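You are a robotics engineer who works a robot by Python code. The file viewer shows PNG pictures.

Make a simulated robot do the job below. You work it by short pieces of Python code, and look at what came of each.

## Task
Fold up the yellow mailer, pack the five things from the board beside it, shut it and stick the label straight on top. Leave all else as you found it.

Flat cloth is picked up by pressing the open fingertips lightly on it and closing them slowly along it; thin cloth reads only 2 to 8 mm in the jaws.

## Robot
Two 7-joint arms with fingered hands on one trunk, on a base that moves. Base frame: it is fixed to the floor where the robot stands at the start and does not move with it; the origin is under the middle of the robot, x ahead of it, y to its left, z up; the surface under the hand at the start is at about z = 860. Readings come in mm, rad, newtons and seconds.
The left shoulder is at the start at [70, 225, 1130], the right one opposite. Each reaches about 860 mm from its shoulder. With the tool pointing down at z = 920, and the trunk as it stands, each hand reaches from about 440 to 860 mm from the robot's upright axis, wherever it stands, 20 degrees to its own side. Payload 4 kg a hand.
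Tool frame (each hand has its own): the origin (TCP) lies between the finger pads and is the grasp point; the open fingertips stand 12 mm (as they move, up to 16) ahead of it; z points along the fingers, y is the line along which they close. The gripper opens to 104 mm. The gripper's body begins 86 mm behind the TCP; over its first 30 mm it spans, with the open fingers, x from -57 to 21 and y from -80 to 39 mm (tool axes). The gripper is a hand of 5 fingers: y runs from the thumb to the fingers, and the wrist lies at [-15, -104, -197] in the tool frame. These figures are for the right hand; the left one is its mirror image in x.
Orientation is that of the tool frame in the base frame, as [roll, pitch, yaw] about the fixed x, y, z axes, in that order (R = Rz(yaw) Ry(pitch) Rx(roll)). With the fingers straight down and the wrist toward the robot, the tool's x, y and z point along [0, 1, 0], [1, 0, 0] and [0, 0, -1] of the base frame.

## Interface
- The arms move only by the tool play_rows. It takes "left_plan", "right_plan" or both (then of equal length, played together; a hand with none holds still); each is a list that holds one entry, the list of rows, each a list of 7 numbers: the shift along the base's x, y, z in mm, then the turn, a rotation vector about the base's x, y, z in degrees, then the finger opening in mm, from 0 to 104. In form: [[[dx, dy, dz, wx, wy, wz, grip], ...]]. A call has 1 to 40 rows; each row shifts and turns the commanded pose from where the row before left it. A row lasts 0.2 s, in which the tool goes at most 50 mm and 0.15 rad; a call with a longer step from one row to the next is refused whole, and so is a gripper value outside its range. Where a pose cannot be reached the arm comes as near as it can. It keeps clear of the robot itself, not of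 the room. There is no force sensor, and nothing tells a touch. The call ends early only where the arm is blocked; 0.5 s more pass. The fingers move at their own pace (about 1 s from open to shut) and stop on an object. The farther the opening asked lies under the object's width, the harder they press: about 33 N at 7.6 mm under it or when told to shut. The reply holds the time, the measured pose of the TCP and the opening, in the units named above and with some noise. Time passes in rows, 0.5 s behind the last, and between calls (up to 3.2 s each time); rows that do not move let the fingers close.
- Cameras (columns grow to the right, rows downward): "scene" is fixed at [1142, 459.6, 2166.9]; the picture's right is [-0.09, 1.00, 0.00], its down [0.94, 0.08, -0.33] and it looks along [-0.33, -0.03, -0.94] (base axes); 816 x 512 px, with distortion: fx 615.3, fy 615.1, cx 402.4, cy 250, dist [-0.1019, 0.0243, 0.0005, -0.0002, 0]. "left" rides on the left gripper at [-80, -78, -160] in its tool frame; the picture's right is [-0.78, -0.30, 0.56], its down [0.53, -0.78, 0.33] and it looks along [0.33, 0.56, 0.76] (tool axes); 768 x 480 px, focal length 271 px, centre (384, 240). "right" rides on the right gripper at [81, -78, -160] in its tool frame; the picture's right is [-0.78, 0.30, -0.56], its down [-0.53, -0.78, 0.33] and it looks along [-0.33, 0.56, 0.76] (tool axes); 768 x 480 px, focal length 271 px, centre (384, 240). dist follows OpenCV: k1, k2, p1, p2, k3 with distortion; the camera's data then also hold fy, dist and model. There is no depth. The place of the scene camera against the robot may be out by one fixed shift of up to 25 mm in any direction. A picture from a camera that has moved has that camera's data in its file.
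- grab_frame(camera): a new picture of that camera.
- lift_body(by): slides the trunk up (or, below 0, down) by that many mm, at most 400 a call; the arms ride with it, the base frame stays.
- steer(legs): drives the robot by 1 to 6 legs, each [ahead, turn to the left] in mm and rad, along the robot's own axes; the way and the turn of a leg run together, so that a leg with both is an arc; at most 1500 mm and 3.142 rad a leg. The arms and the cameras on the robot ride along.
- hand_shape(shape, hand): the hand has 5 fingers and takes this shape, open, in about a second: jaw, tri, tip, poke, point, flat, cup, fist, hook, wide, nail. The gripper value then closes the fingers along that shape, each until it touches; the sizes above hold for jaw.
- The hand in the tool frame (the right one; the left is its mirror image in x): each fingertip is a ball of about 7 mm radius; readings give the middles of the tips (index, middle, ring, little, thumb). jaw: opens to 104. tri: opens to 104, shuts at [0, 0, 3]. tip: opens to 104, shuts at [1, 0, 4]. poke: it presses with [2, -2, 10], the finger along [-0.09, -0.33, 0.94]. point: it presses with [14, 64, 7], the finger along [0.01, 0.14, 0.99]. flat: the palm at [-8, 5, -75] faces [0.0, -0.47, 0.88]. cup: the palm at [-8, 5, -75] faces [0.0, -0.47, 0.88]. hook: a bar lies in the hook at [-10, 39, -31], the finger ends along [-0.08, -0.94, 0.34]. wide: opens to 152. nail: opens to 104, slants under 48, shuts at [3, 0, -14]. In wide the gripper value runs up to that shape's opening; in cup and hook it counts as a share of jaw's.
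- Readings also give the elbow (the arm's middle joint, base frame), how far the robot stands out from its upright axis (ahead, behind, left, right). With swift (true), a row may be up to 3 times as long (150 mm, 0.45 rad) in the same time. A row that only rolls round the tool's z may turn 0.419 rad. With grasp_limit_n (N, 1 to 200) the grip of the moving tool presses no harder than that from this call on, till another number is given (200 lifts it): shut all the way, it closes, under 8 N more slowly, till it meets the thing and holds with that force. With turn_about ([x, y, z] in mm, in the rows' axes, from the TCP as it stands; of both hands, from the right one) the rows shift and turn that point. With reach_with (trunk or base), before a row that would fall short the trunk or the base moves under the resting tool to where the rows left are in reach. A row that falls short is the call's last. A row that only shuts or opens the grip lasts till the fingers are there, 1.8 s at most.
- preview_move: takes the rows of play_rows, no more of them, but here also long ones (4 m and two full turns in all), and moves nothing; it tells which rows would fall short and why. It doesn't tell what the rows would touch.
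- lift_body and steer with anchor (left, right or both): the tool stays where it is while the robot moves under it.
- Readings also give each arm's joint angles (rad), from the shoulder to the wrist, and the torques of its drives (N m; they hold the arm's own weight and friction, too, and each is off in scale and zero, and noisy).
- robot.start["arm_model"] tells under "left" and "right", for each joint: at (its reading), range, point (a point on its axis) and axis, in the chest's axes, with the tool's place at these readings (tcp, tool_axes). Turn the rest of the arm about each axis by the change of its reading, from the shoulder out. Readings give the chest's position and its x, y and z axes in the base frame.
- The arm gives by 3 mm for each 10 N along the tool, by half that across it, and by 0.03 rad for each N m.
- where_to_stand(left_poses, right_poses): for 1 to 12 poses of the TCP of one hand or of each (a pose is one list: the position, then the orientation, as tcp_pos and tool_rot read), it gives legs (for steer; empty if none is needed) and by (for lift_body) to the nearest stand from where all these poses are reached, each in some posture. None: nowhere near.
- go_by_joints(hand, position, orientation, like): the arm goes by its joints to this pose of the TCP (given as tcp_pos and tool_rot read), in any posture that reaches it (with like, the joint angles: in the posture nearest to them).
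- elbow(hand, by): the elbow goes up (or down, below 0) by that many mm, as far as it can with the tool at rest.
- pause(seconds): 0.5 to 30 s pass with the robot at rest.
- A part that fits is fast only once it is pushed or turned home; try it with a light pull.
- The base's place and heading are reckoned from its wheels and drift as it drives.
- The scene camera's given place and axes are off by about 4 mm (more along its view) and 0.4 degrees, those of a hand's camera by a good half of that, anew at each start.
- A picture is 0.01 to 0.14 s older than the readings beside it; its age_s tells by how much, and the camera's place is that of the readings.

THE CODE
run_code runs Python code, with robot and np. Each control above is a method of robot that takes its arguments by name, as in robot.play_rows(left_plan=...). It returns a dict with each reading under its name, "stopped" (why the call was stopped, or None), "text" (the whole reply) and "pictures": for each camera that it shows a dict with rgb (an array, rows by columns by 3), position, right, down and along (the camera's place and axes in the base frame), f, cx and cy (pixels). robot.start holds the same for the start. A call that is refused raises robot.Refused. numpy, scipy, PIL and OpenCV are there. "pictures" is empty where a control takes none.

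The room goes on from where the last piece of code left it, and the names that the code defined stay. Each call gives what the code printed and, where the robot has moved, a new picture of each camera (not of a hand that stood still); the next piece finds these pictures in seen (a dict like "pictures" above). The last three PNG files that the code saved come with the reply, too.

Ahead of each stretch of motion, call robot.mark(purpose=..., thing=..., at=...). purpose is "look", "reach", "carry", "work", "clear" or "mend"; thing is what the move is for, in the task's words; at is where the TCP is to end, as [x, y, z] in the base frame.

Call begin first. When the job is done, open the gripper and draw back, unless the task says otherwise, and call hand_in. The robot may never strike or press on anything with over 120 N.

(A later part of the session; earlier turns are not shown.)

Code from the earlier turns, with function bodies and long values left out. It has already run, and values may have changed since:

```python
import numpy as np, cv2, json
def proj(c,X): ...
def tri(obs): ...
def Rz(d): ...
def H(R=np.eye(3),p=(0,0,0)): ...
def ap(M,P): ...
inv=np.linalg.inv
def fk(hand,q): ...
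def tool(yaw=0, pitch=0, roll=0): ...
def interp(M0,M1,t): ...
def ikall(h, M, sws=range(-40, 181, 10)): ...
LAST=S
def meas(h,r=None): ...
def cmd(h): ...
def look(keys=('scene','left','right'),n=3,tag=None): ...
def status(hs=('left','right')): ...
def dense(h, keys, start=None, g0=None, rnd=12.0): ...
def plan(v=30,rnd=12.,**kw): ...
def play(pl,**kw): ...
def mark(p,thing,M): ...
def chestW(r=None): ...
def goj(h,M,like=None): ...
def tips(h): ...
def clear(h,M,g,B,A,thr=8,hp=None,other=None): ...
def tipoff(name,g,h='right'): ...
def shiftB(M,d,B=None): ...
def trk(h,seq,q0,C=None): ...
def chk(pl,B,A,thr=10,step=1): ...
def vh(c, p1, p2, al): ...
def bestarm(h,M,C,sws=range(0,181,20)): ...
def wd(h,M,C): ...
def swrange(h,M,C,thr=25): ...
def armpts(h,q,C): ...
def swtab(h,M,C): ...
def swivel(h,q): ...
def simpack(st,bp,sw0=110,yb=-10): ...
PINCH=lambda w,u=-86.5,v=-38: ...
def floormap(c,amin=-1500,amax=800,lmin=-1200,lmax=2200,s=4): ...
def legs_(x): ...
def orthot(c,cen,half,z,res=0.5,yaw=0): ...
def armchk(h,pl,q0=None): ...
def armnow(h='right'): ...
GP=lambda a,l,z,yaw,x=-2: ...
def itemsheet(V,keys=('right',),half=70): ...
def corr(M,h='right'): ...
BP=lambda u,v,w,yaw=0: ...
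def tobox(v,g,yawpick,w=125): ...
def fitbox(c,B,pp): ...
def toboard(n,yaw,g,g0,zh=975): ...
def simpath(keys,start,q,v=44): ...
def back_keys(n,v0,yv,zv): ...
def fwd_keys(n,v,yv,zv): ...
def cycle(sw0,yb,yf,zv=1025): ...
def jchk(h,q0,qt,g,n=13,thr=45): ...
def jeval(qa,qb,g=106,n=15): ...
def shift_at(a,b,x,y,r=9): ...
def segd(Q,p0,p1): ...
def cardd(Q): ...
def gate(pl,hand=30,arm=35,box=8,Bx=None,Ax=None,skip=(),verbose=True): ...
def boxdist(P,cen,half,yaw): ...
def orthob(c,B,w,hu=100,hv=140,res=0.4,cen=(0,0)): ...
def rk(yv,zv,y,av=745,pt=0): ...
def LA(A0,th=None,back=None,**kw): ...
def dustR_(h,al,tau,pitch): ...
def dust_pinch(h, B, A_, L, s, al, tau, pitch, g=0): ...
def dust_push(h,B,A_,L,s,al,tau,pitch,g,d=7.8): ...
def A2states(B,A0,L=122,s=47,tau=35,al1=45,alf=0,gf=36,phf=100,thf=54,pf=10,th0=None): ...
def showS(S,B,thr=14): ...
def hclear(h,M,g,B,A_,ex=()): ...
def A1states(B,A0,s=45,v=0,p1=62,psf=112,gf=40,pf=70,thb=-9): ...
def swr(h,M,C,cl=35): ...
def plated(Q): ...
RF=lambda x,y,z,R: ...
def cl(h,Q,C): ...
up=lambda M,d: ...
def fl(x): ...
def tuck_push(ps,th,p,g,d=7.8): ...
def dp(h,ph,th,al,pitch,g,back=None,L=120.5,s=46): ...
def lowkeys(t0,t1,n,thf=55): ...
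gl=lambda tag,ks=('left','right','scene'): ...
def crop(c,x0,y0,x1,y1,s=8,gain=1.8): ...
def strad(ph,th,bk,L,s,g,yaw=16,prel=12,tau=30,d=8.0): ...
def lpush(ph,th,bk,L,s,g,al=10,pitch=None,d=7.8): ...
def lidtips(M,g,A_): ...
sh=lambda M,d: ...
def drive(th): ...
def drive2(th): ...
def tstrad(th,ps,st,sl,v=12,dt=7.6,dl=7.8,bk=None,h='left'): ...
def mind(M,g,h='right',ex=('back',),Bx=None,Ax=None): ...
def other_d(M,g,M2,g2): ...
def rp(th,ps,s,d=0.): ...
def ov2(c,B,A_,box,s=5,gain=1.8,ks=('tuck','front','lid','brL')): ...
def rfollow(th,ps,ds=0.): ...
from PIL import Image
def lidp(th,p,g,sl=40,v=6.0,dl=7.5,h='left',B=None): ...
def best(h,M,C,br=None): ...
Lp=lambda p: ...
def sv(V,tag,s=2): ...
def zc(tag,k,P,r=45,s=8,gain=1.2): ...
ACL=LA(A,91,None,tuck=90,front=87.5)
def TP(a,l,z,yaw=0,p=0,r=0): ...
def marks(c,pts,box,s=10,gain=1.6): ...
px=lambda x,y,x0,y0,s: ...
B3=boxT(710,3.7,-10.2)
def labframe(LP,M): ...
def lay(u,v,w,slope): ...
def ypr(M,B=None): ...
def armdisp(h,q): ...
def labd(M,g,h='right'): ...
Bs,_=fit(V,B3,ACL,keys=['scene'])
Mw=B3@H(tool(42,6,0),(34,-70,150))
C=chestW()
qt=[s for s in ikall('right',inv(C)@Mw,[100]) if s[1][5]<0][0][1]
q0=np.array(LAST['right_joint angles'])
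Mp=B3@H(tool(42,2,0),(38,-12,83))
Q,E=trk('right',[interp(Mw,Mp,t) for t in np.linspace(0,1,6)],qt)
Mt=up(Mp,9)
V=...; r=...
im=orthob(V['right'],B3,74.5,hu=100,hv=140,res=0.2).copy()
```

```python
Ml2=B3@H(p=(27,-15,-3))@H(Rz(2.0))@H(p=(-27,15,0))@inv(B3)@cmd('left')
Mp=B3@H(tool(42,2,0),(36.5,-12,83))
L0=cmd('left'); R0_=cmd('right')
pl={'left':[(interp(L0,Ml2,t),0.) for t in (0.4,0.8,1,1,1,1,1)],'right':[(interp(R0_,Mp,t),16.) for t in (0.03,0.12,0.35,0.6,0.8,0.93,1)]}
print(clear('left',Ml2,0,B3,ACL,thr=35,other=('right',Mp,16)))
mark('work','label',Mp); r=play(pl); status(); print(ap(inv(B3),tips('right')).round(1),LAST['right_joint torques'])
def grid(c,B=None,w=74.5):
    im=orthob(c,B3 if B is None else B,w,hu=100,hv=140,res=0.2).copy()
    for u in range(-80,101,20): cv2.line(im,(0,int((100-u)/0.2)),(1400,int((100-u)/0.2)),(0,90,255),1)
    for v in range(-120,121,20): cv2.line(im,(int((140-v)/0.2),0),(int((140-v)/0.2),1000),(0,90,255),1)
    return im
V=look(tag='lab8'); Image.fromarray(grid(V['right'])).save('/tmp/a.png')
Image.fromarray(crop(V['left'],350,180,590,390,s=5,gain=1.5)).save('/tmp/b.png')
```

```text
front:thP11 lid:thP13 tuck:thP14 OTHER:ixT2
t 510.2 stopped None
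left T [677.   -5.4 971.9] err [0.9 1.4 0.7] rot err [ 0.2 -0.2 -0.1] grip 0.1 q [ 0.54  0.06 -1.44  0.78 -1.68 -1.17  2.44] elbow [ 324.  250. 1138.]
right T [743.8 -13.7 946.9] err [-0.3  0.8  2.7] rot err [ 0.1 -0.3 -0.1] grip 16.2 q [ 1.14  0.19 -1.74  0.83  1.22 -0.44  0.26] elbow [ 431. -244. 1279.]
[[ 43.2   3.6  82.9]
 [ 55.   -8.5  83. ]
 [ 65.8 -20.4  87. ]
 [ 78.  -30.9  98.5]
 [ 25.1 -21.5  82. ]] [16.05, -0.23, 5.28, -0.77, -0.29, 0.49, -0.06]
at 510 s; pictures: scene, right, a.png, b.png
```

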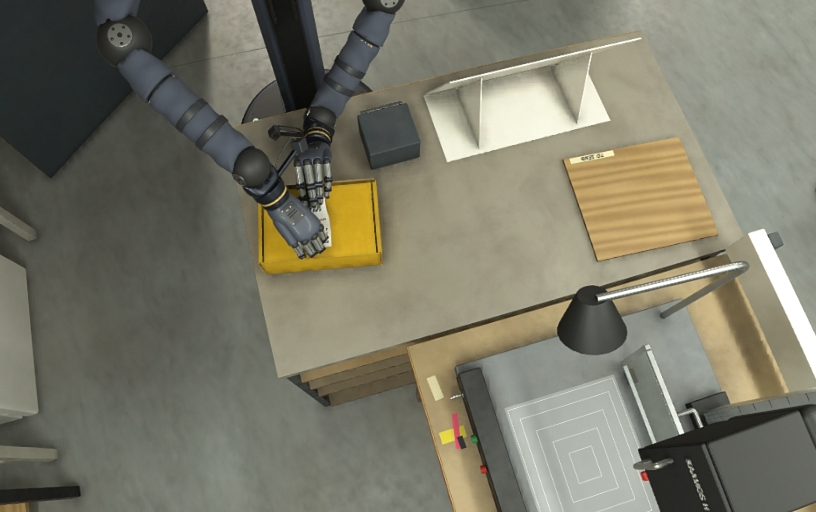

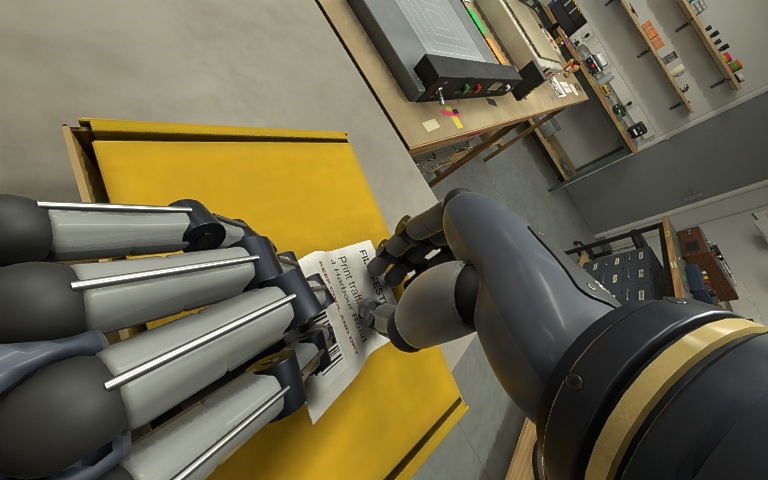

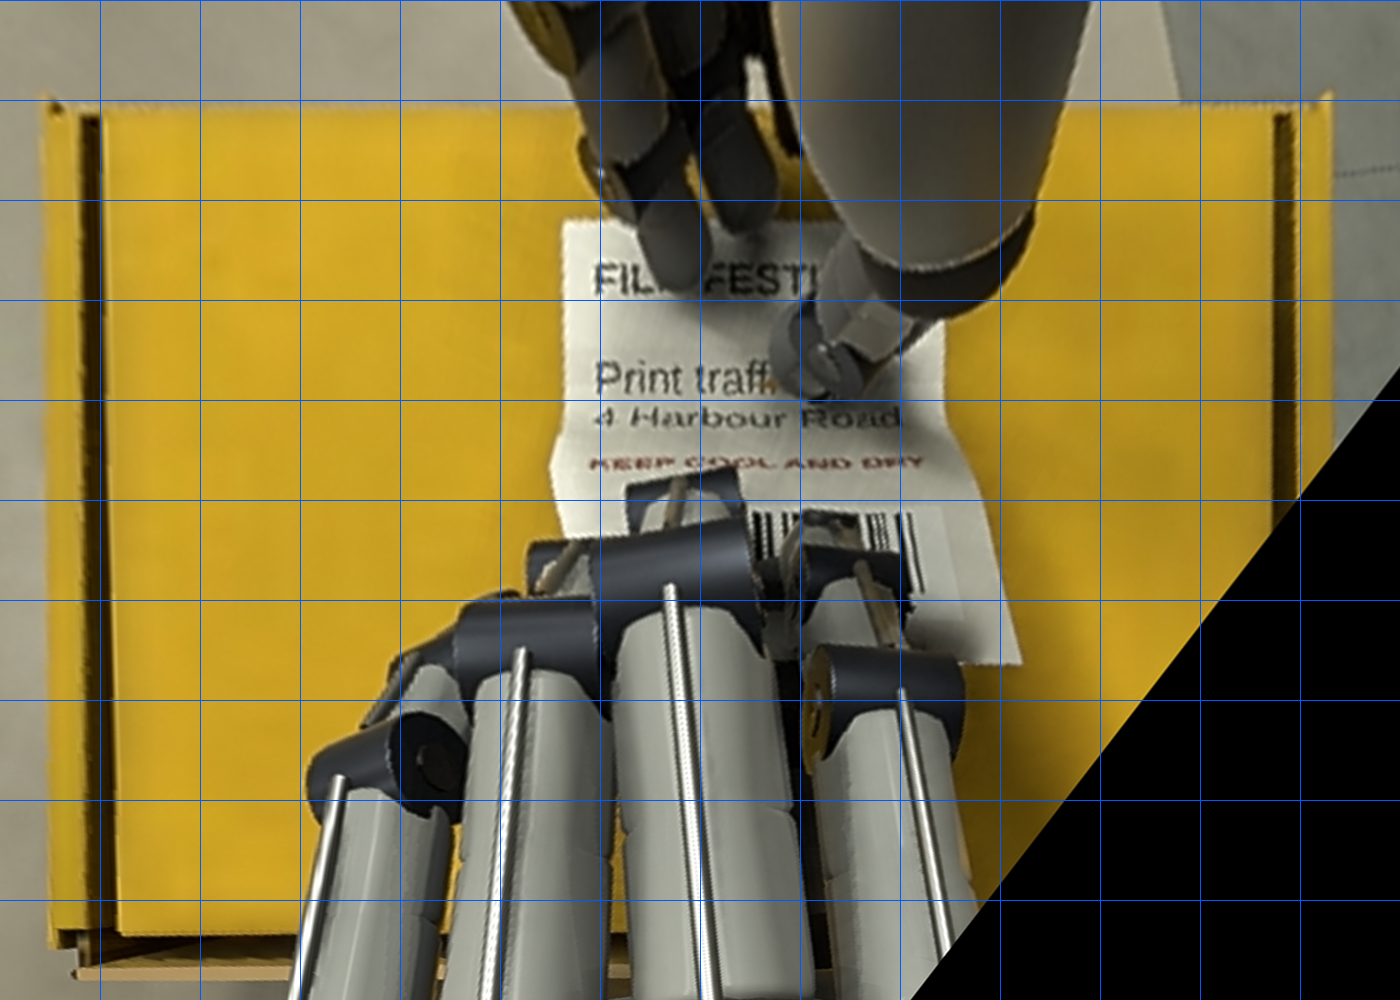

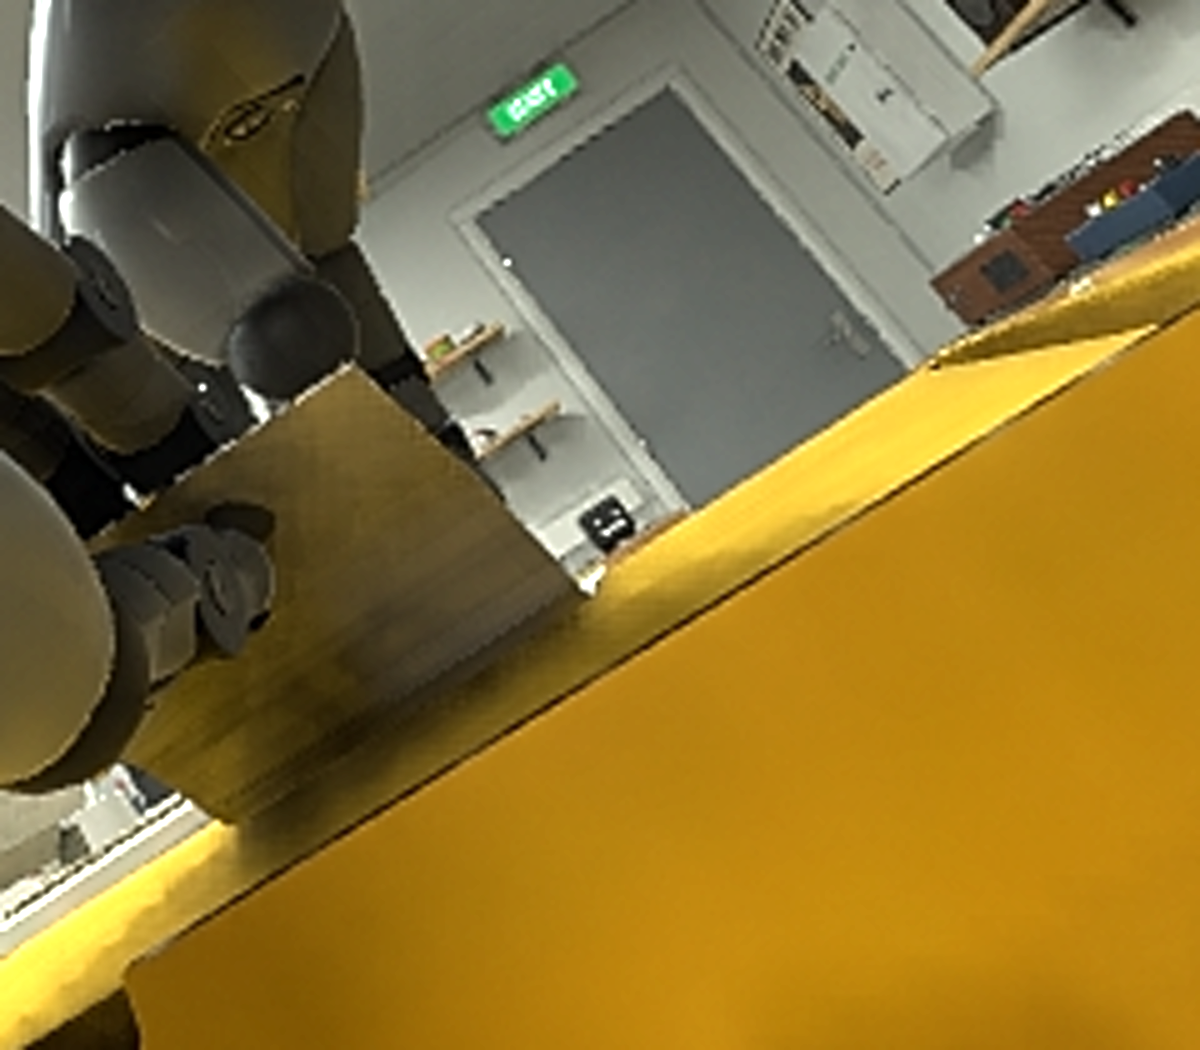

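```python
L0=cmd('left')
seq=[(L0,8.),(shiftB(L0,(-1,0,0.5),B3),16.)]
D=dense('left',[(shiftB(L0,(-25,0,2),B3),20),(shiftB(L0,(-70,2,4),B3),22),(shiftB(L0,(-135,12,14),B3),30)],start=seq[-1]) if False else None
for d,g in [((-5,0,1),20),((-13,0,1.5),20),((-25,0,2),20),((-40,0,3),20),((-58,1,4),20),((-80,3,6),24),((-102,6,9),28),((-120,9,12),32),((-131,11,13.5),36),((-135,12,14),36)]: seq.append((shiftB(L0,d,B3),float(g)))
pl={'left':seq}; chk(pl,B3,ACL,thr=25)
Q=armchk('left',pl); print([armdisp('left',q) for q in Q])
if gate(pl,Bx=B3,Ax=ACL,box=3):
    mark('clear','label',seq[-1][0]); r=play(pl); status()
    V=look(tag='lab9'); Image.fromarray(grid(V['right'])).save('/tmp/a.png')
    Image.fromarray(crop(V['left'],380,200,660,400,s=5,gain=1.4)).save('/tmp/b.png')
```

```text
0  | l [-32. -16. 110.] front:thP9 lid:thP12 tuck:thP13 OTHER:ixT-0
1  | l [-33. -16. 111.] front:thP8 lid:thP11 tuck:thP12 OTHER:ixT-2
2  | l [-37. -16. 111.] front:thP8 lid:thP12 tuck:thP13 OTHER:ixT1
3  | l [-45. -16. 112.] front:thP11 lid:thT13 tuck:thM15 OTHER:ixT8
4  | l [-57. -16. 112.] front:thM12 lid:thT14 tuck:thM16 OTHER:ixT20
5  | l [-72. -16. 113.] front:thT14 lid:thT15 tuck:thT17
6  | l [-90. -15. 114.] front:thT15 lid:thT19 tuck:thT20
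7  | l [-112.  -13.  116.] 
8  | l [-134.  -10.  119.] 
9  | l [-152.   -7.  122.] 
10  | l [-163.   -5.  124.] 
11  | l [-167.   -4.  124.] 
sw/card 57/150 57/150 57/150 56/149 56/149 55/151 53/153 52/157 51/162 49/167 49/171 48/172 err 0.0 q [ 0.32  0.34 -1.47  1.34 -1.7  -1.29  2.16]
[21, 21, 22, 23, 27, 33, 42, 55, 70, 83, 91, 94]
left arm-card 149 hand-card 209 disp 35 box (8, 'front:thP') ikerr 0.0 sw 48 q [ 0.32  0.34 -1.47  1.34 -1.7  -1.29  2.16]
t 514.4 stopped None
left T [545.1  28.9 985.7] err [ 0.3 -0.3  0.5] rot err [ 0.2 -0.2 -0.1] grip 36.0 q [ 0.33  0.35 -1.48  1.34 -1.69 -1.3   2.15] elbow [ 257.  346. 1118.]
right T [743.  -13.4 946.2] err [-1.1  0.8  2. ] rot err [ 0.2 -0.2 -0.1] grip 16.1 q [ 1.15  0.19 -1.74  0.84  1.22 -0.44  0.27] elbow [ 430. -245. 1276.]
at 514 s; pictures: scene, left, a.png, b.png
```

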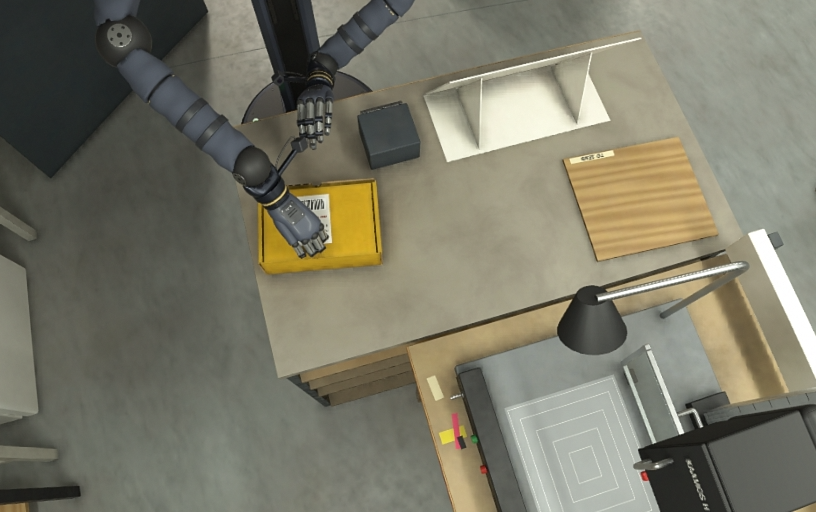

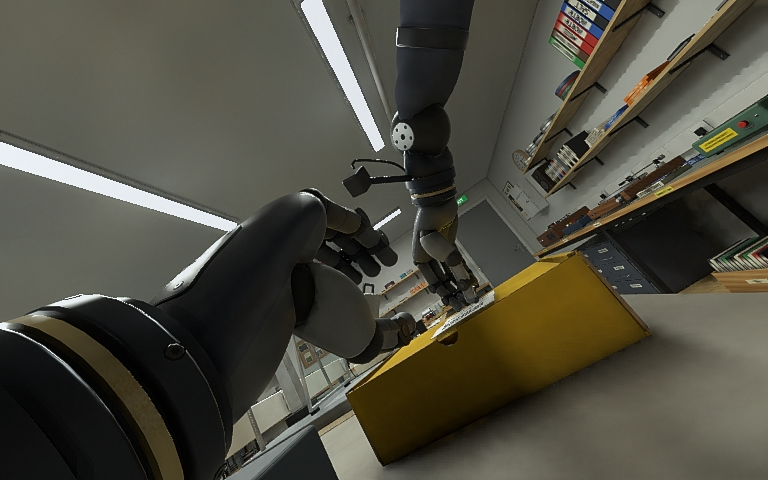

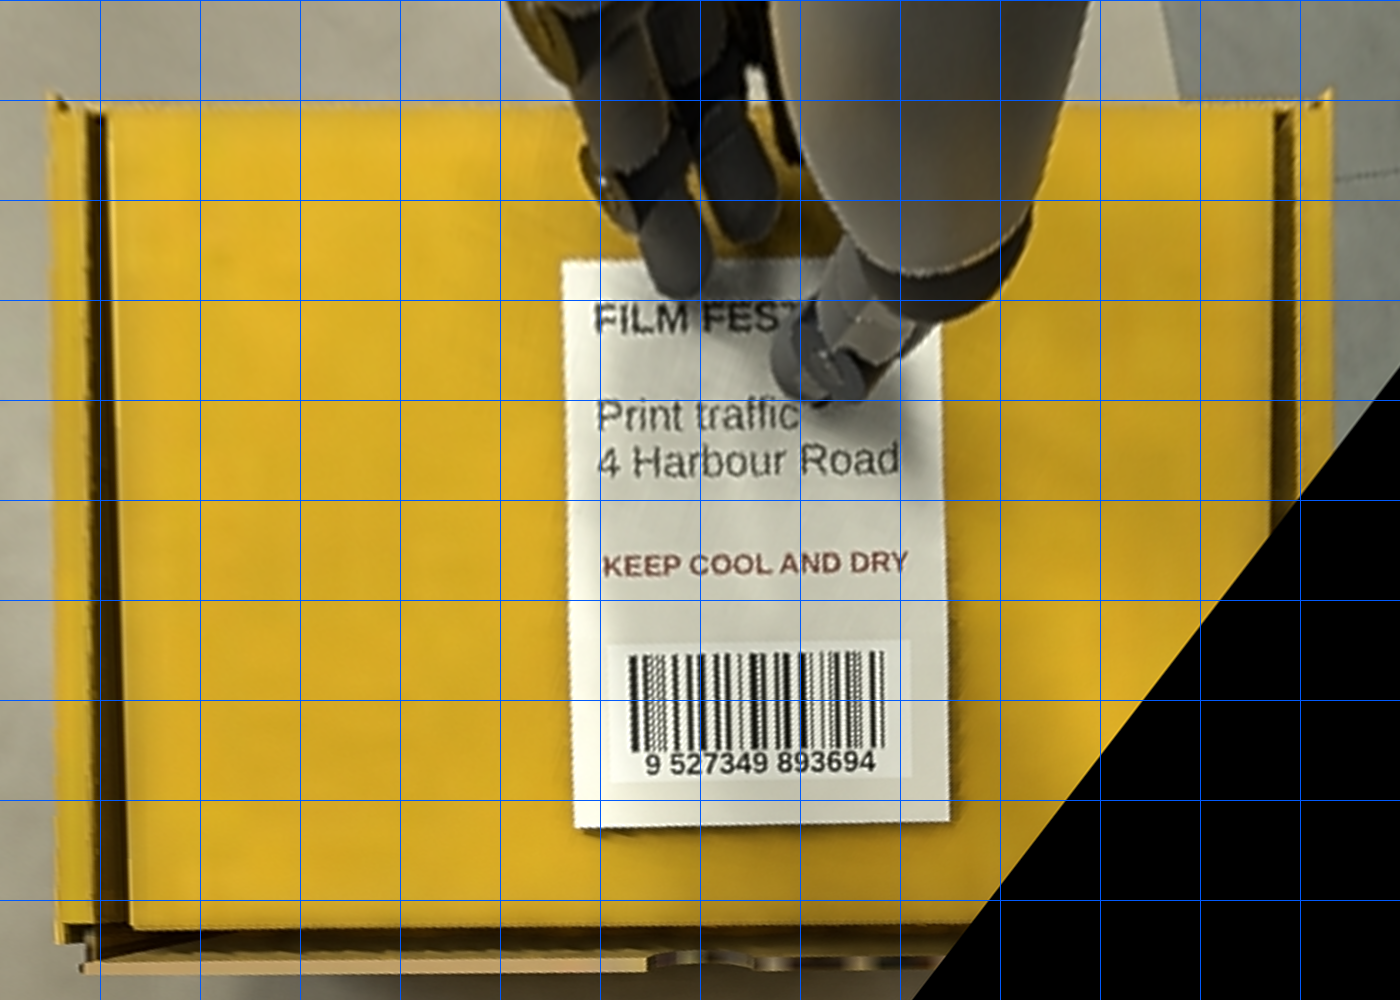

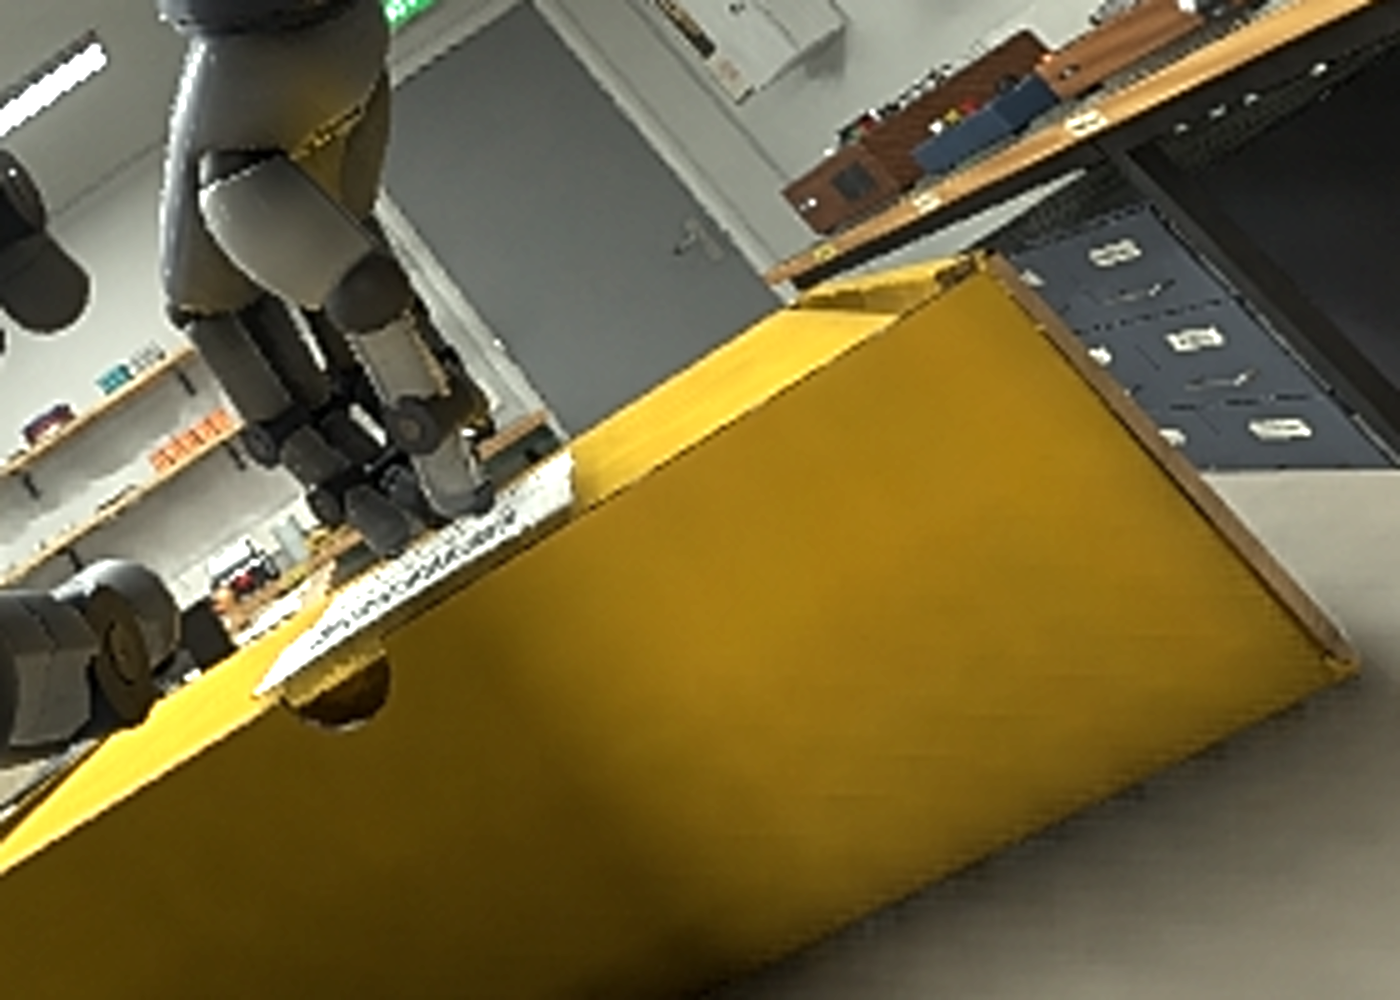

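```python
def o2p(c,x,y,w=74.5): return proj(c,ap(B3,[100-y*0.2,140-x*0.2,w]))
for nm,a_,b_ in [('NL',(250,696),(575,828)),('NR',(576,500),(950,821))]:
    X,e=tri([(V['left'],px(*a_,380,200,5)),(V['right'],o2p(V['right'],*b_))]); print(nm,ap(inv(B3),X).round(1),e)
Image.fromarray(crop(V['left'],415,270,515,350,s=14,gain=1.1)).save('/tmp/b.png')
Image.fromarray(crop(V['right'],180,210,420,440,s=6,gain=1.1)).save('/tmp/a.png')
print(ap(inv(B3),tips('right')).round(1),LAST['right_joint torques'])
```

```text
NL [-65.3  24.5  73.5] [array([-0.7,  0.3]), array([0.9, 1.1])]
NR [-63.8 -51.7  72.2] [array([-0.8,  0.9]), array([1.1, 2.2])]
[[ 42.4   3.8  82.2]
 [ 54.2  -8.4  82.2]
 [ 65.  -20.3  86.3]
 [ 77.2 -30.8  97.7]
 [ 24.3 -21.4  81.3]] [17.24, -0.05, 6.04, -0.82, -0.48, 0.55, -0.13]
at 514 s; pictures: b.png, a.png
```

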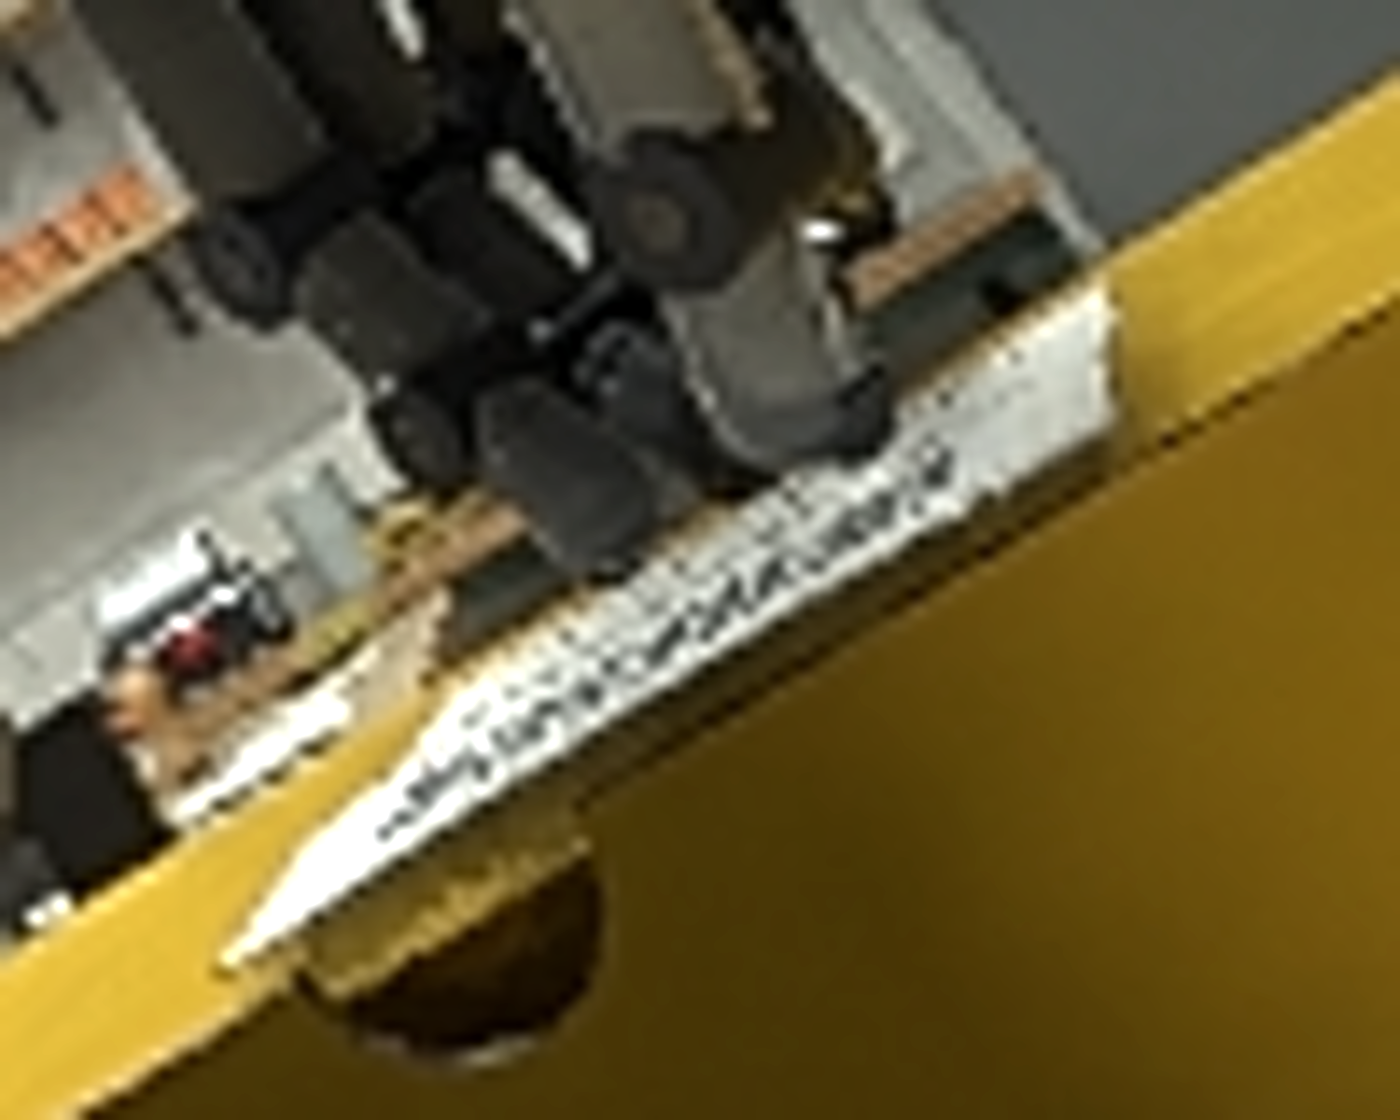

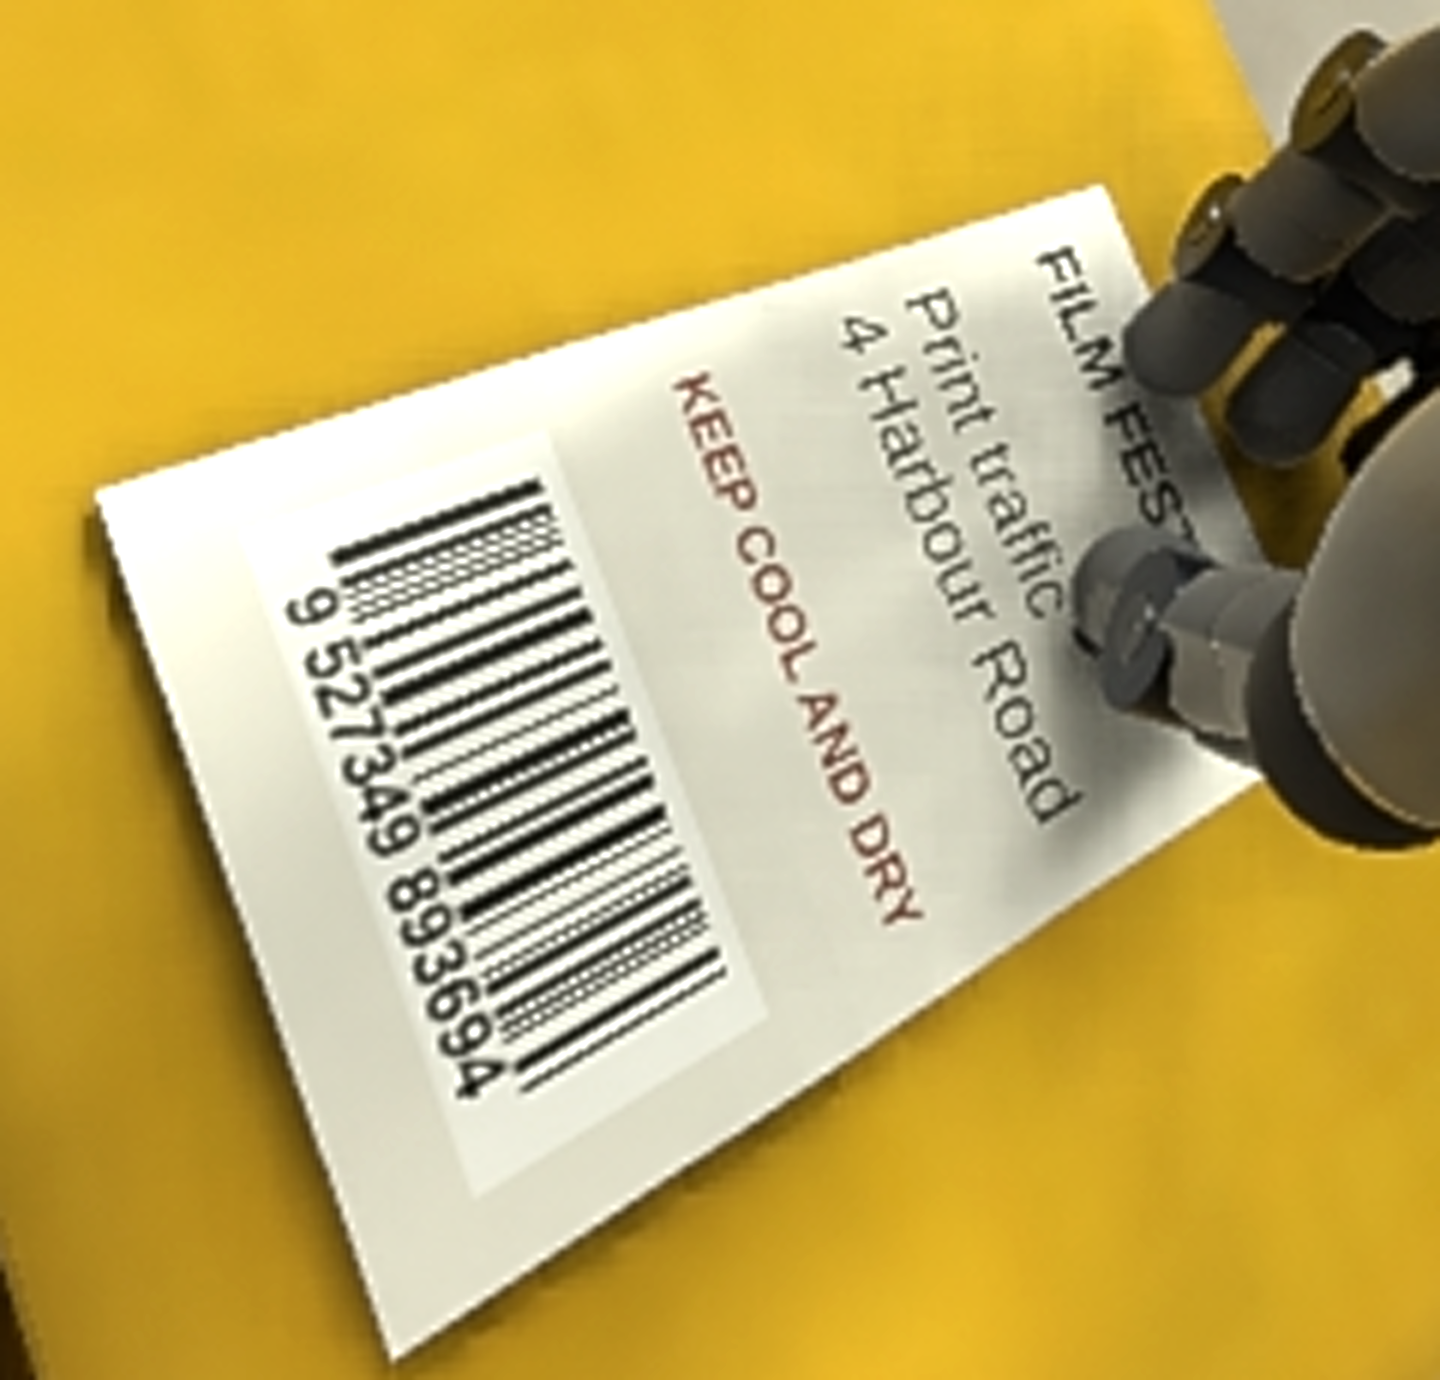

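```python
R0_=cmd('right'); M1=shiftB(R0_,(-13,0,-0.3),B3)
pl=plan(v=4,rnd=2,right=[(M1,16)]); print(len(pl['right']))
mark('work','label',M1); r=play(pl); status(('right',)); print(ap(inv(B3),tips('right')).round(1),LAST['right_joint torques'])
V=look(tag='lab10'); Image.fromarray(grid(V['right'])).save('/tmp/a.png')
Image.fromarray(crop(V['left'],415,270,515,350,s=14,gain=1.1)).save('/tmp/b.png')
```

```text
6
t 516.1 stopped None
right T [733.6 -12.1 947.3] err [2.4 1.  3.4] rot err [0.2 0.  0. ] grip 15.1 q [ 1.16  0.22 -1.78  0.91  1.14 -0.43  0.39] elbow [ 428. -253. 1285.]
[[ 32.9   3.4  83.3]
 [ 44.6  -8.8  83.3]
 [ 55.5 -20.6  87.2]
 [ 67.8 -31.1  98.6]
 [ 15.1 -21.5  82.1]] [14.49, -0.78, 5.49, 0.35, 0.12, 0.13, -0.07]
at 516 s; pictures: scene, right, a.png, b.png
```

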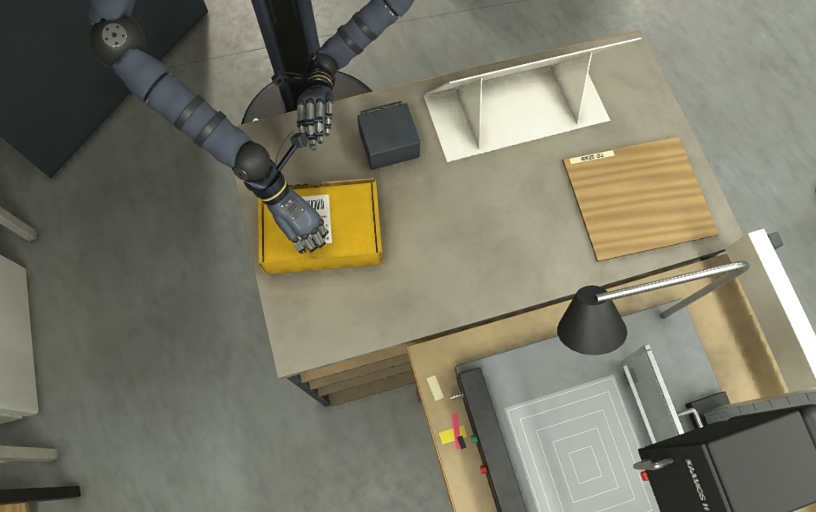

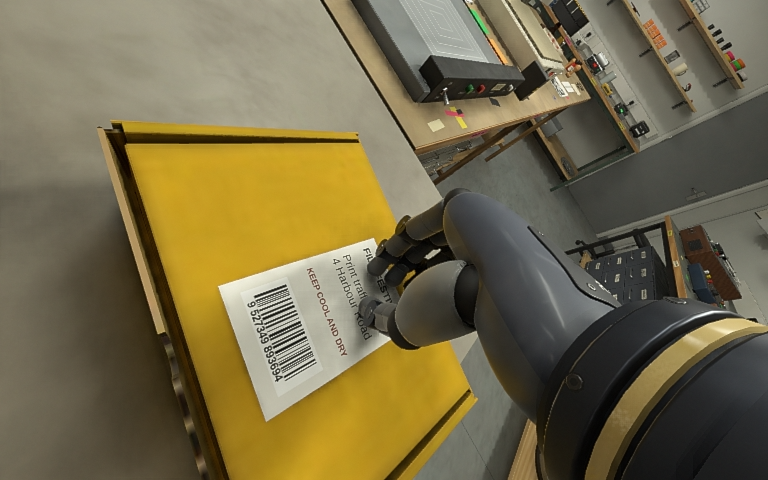

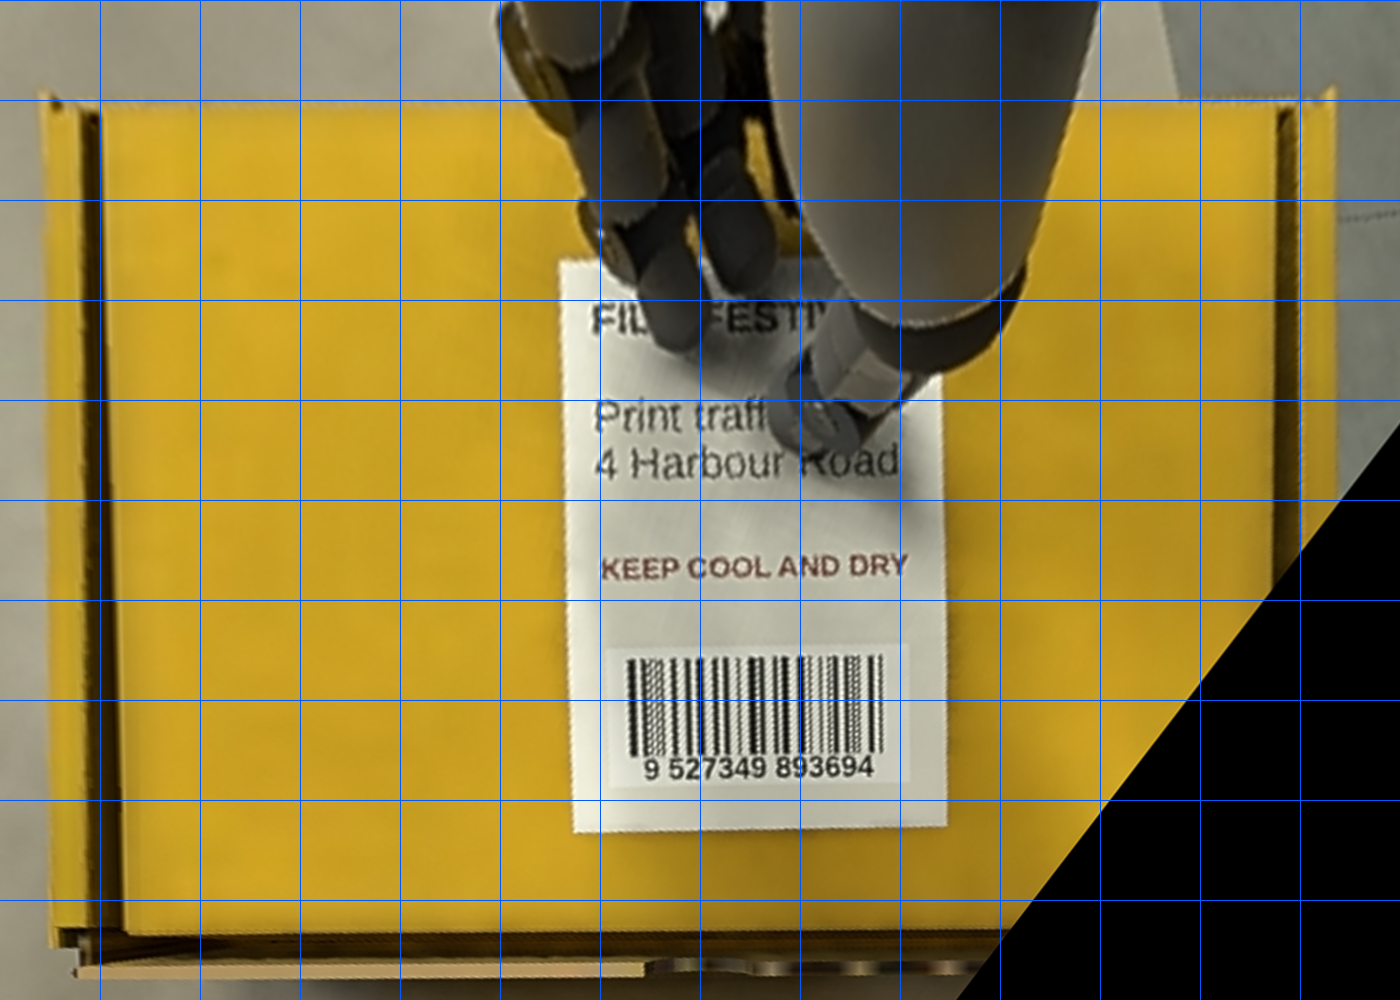

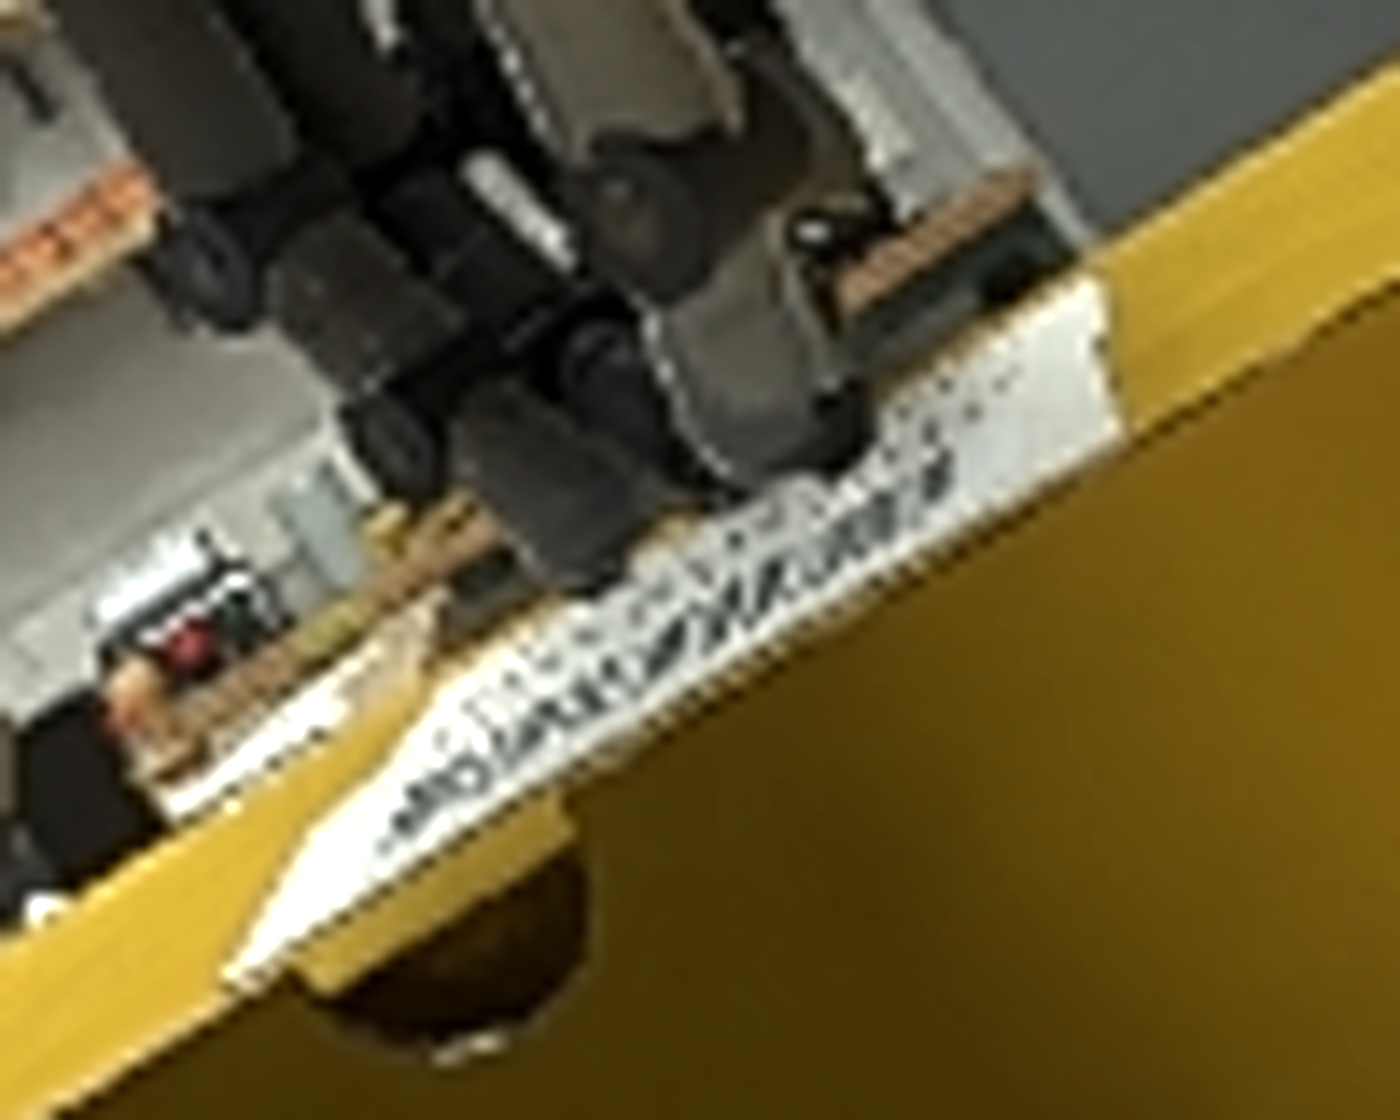

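```python
wl=lambda u:83.4+(u-35)*0.022
K=lambda u,v,g=30:(B3@H(tool(42,1.5,0),(u,v,wl(u))),g)
keys=[K(32,1,26),K(20,3),K(-60,2),K(-57,-29),K(54,-28)]
pl=plan(v=14,rnd=10,right=keys); print(len(pl['right']))
chk(pl,B3,ACL,thr=6,step=3); print(min(other_d('right',M,g,'left',meas('left'),36) for M,g in pl['right']) if False else '')
print([clear('right',M,g,B3,ACL,thr=60,other=('left',meas('left'),36)).split()[-1] for M,g in pl['right'][6:16]])
if gate(pl,Bx=B3,Ax=ACL,box=-6):
    mark('work','label',keys[-1][0]); r=play(pl); status(('right',)); print(ap(inv(B3),tips('right')).round(1))
    V=look(tag='lab11'); Image.fromarray(grid(V['right'])).save('/tmp/a.png')
    Image.fromarray(crop(V['left'],415,270,515,350,s=12,gain=1.1)).save('/tmp/b.png')
```

```text
21
0  | r [26. -8. 83.] lid:miT-2
3  | r [ 7.  3. 83.] lid:miT-2
6  | r [-32.   2.  82.] lid:miT-2
9  | r [-58.  -9.  81.] front:thT4 lid:miT-2 tuck:thT2
12  | r [-39. -29.  82.] lid:miT-2
15  | r [ -1. -28.  83.] lid:miT-2
18  | r [ 38. -28.  83.] lid:miT-2

['OTHER:cam39', 'OTHER:cam34', 'OTHER:cam31', 'OTHER:cam30', 'OTHER:cam33', 'OTHER:cam35', 'OTHER:cam39', 'OTHER:cam44', 'OTHER:cam51', 'OTHER:cam57']
right arm-card 338 hand-card 260 disp 137 box (-2, 'lid:miT') ikerr 0.0 sw 92 q [ 1.13  0.17 -1.7   0.72  1.39 -0.45  0.04]
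t 520.8 stopped None
right T [756.7 -33.1 946.9] err [-1.5 -0.2  1.9] rot err [0.  0.3 0.1] grip 30.4 q [ 1.15  0.17 -1.75  0.72  1.44 -0.43  0.04] elbow [ 431. -240. 1284.]
[[ 65.1  -8.   81.7]
 [ 77.  -20.5  81.9]
 [ 87.5 -33.5  86. ]
 [ 98.2 -44.   98.1]
 [ 34.7 -43.8  81.9]]
at 521 s; pictures: scene, right, a.png, b.png
```

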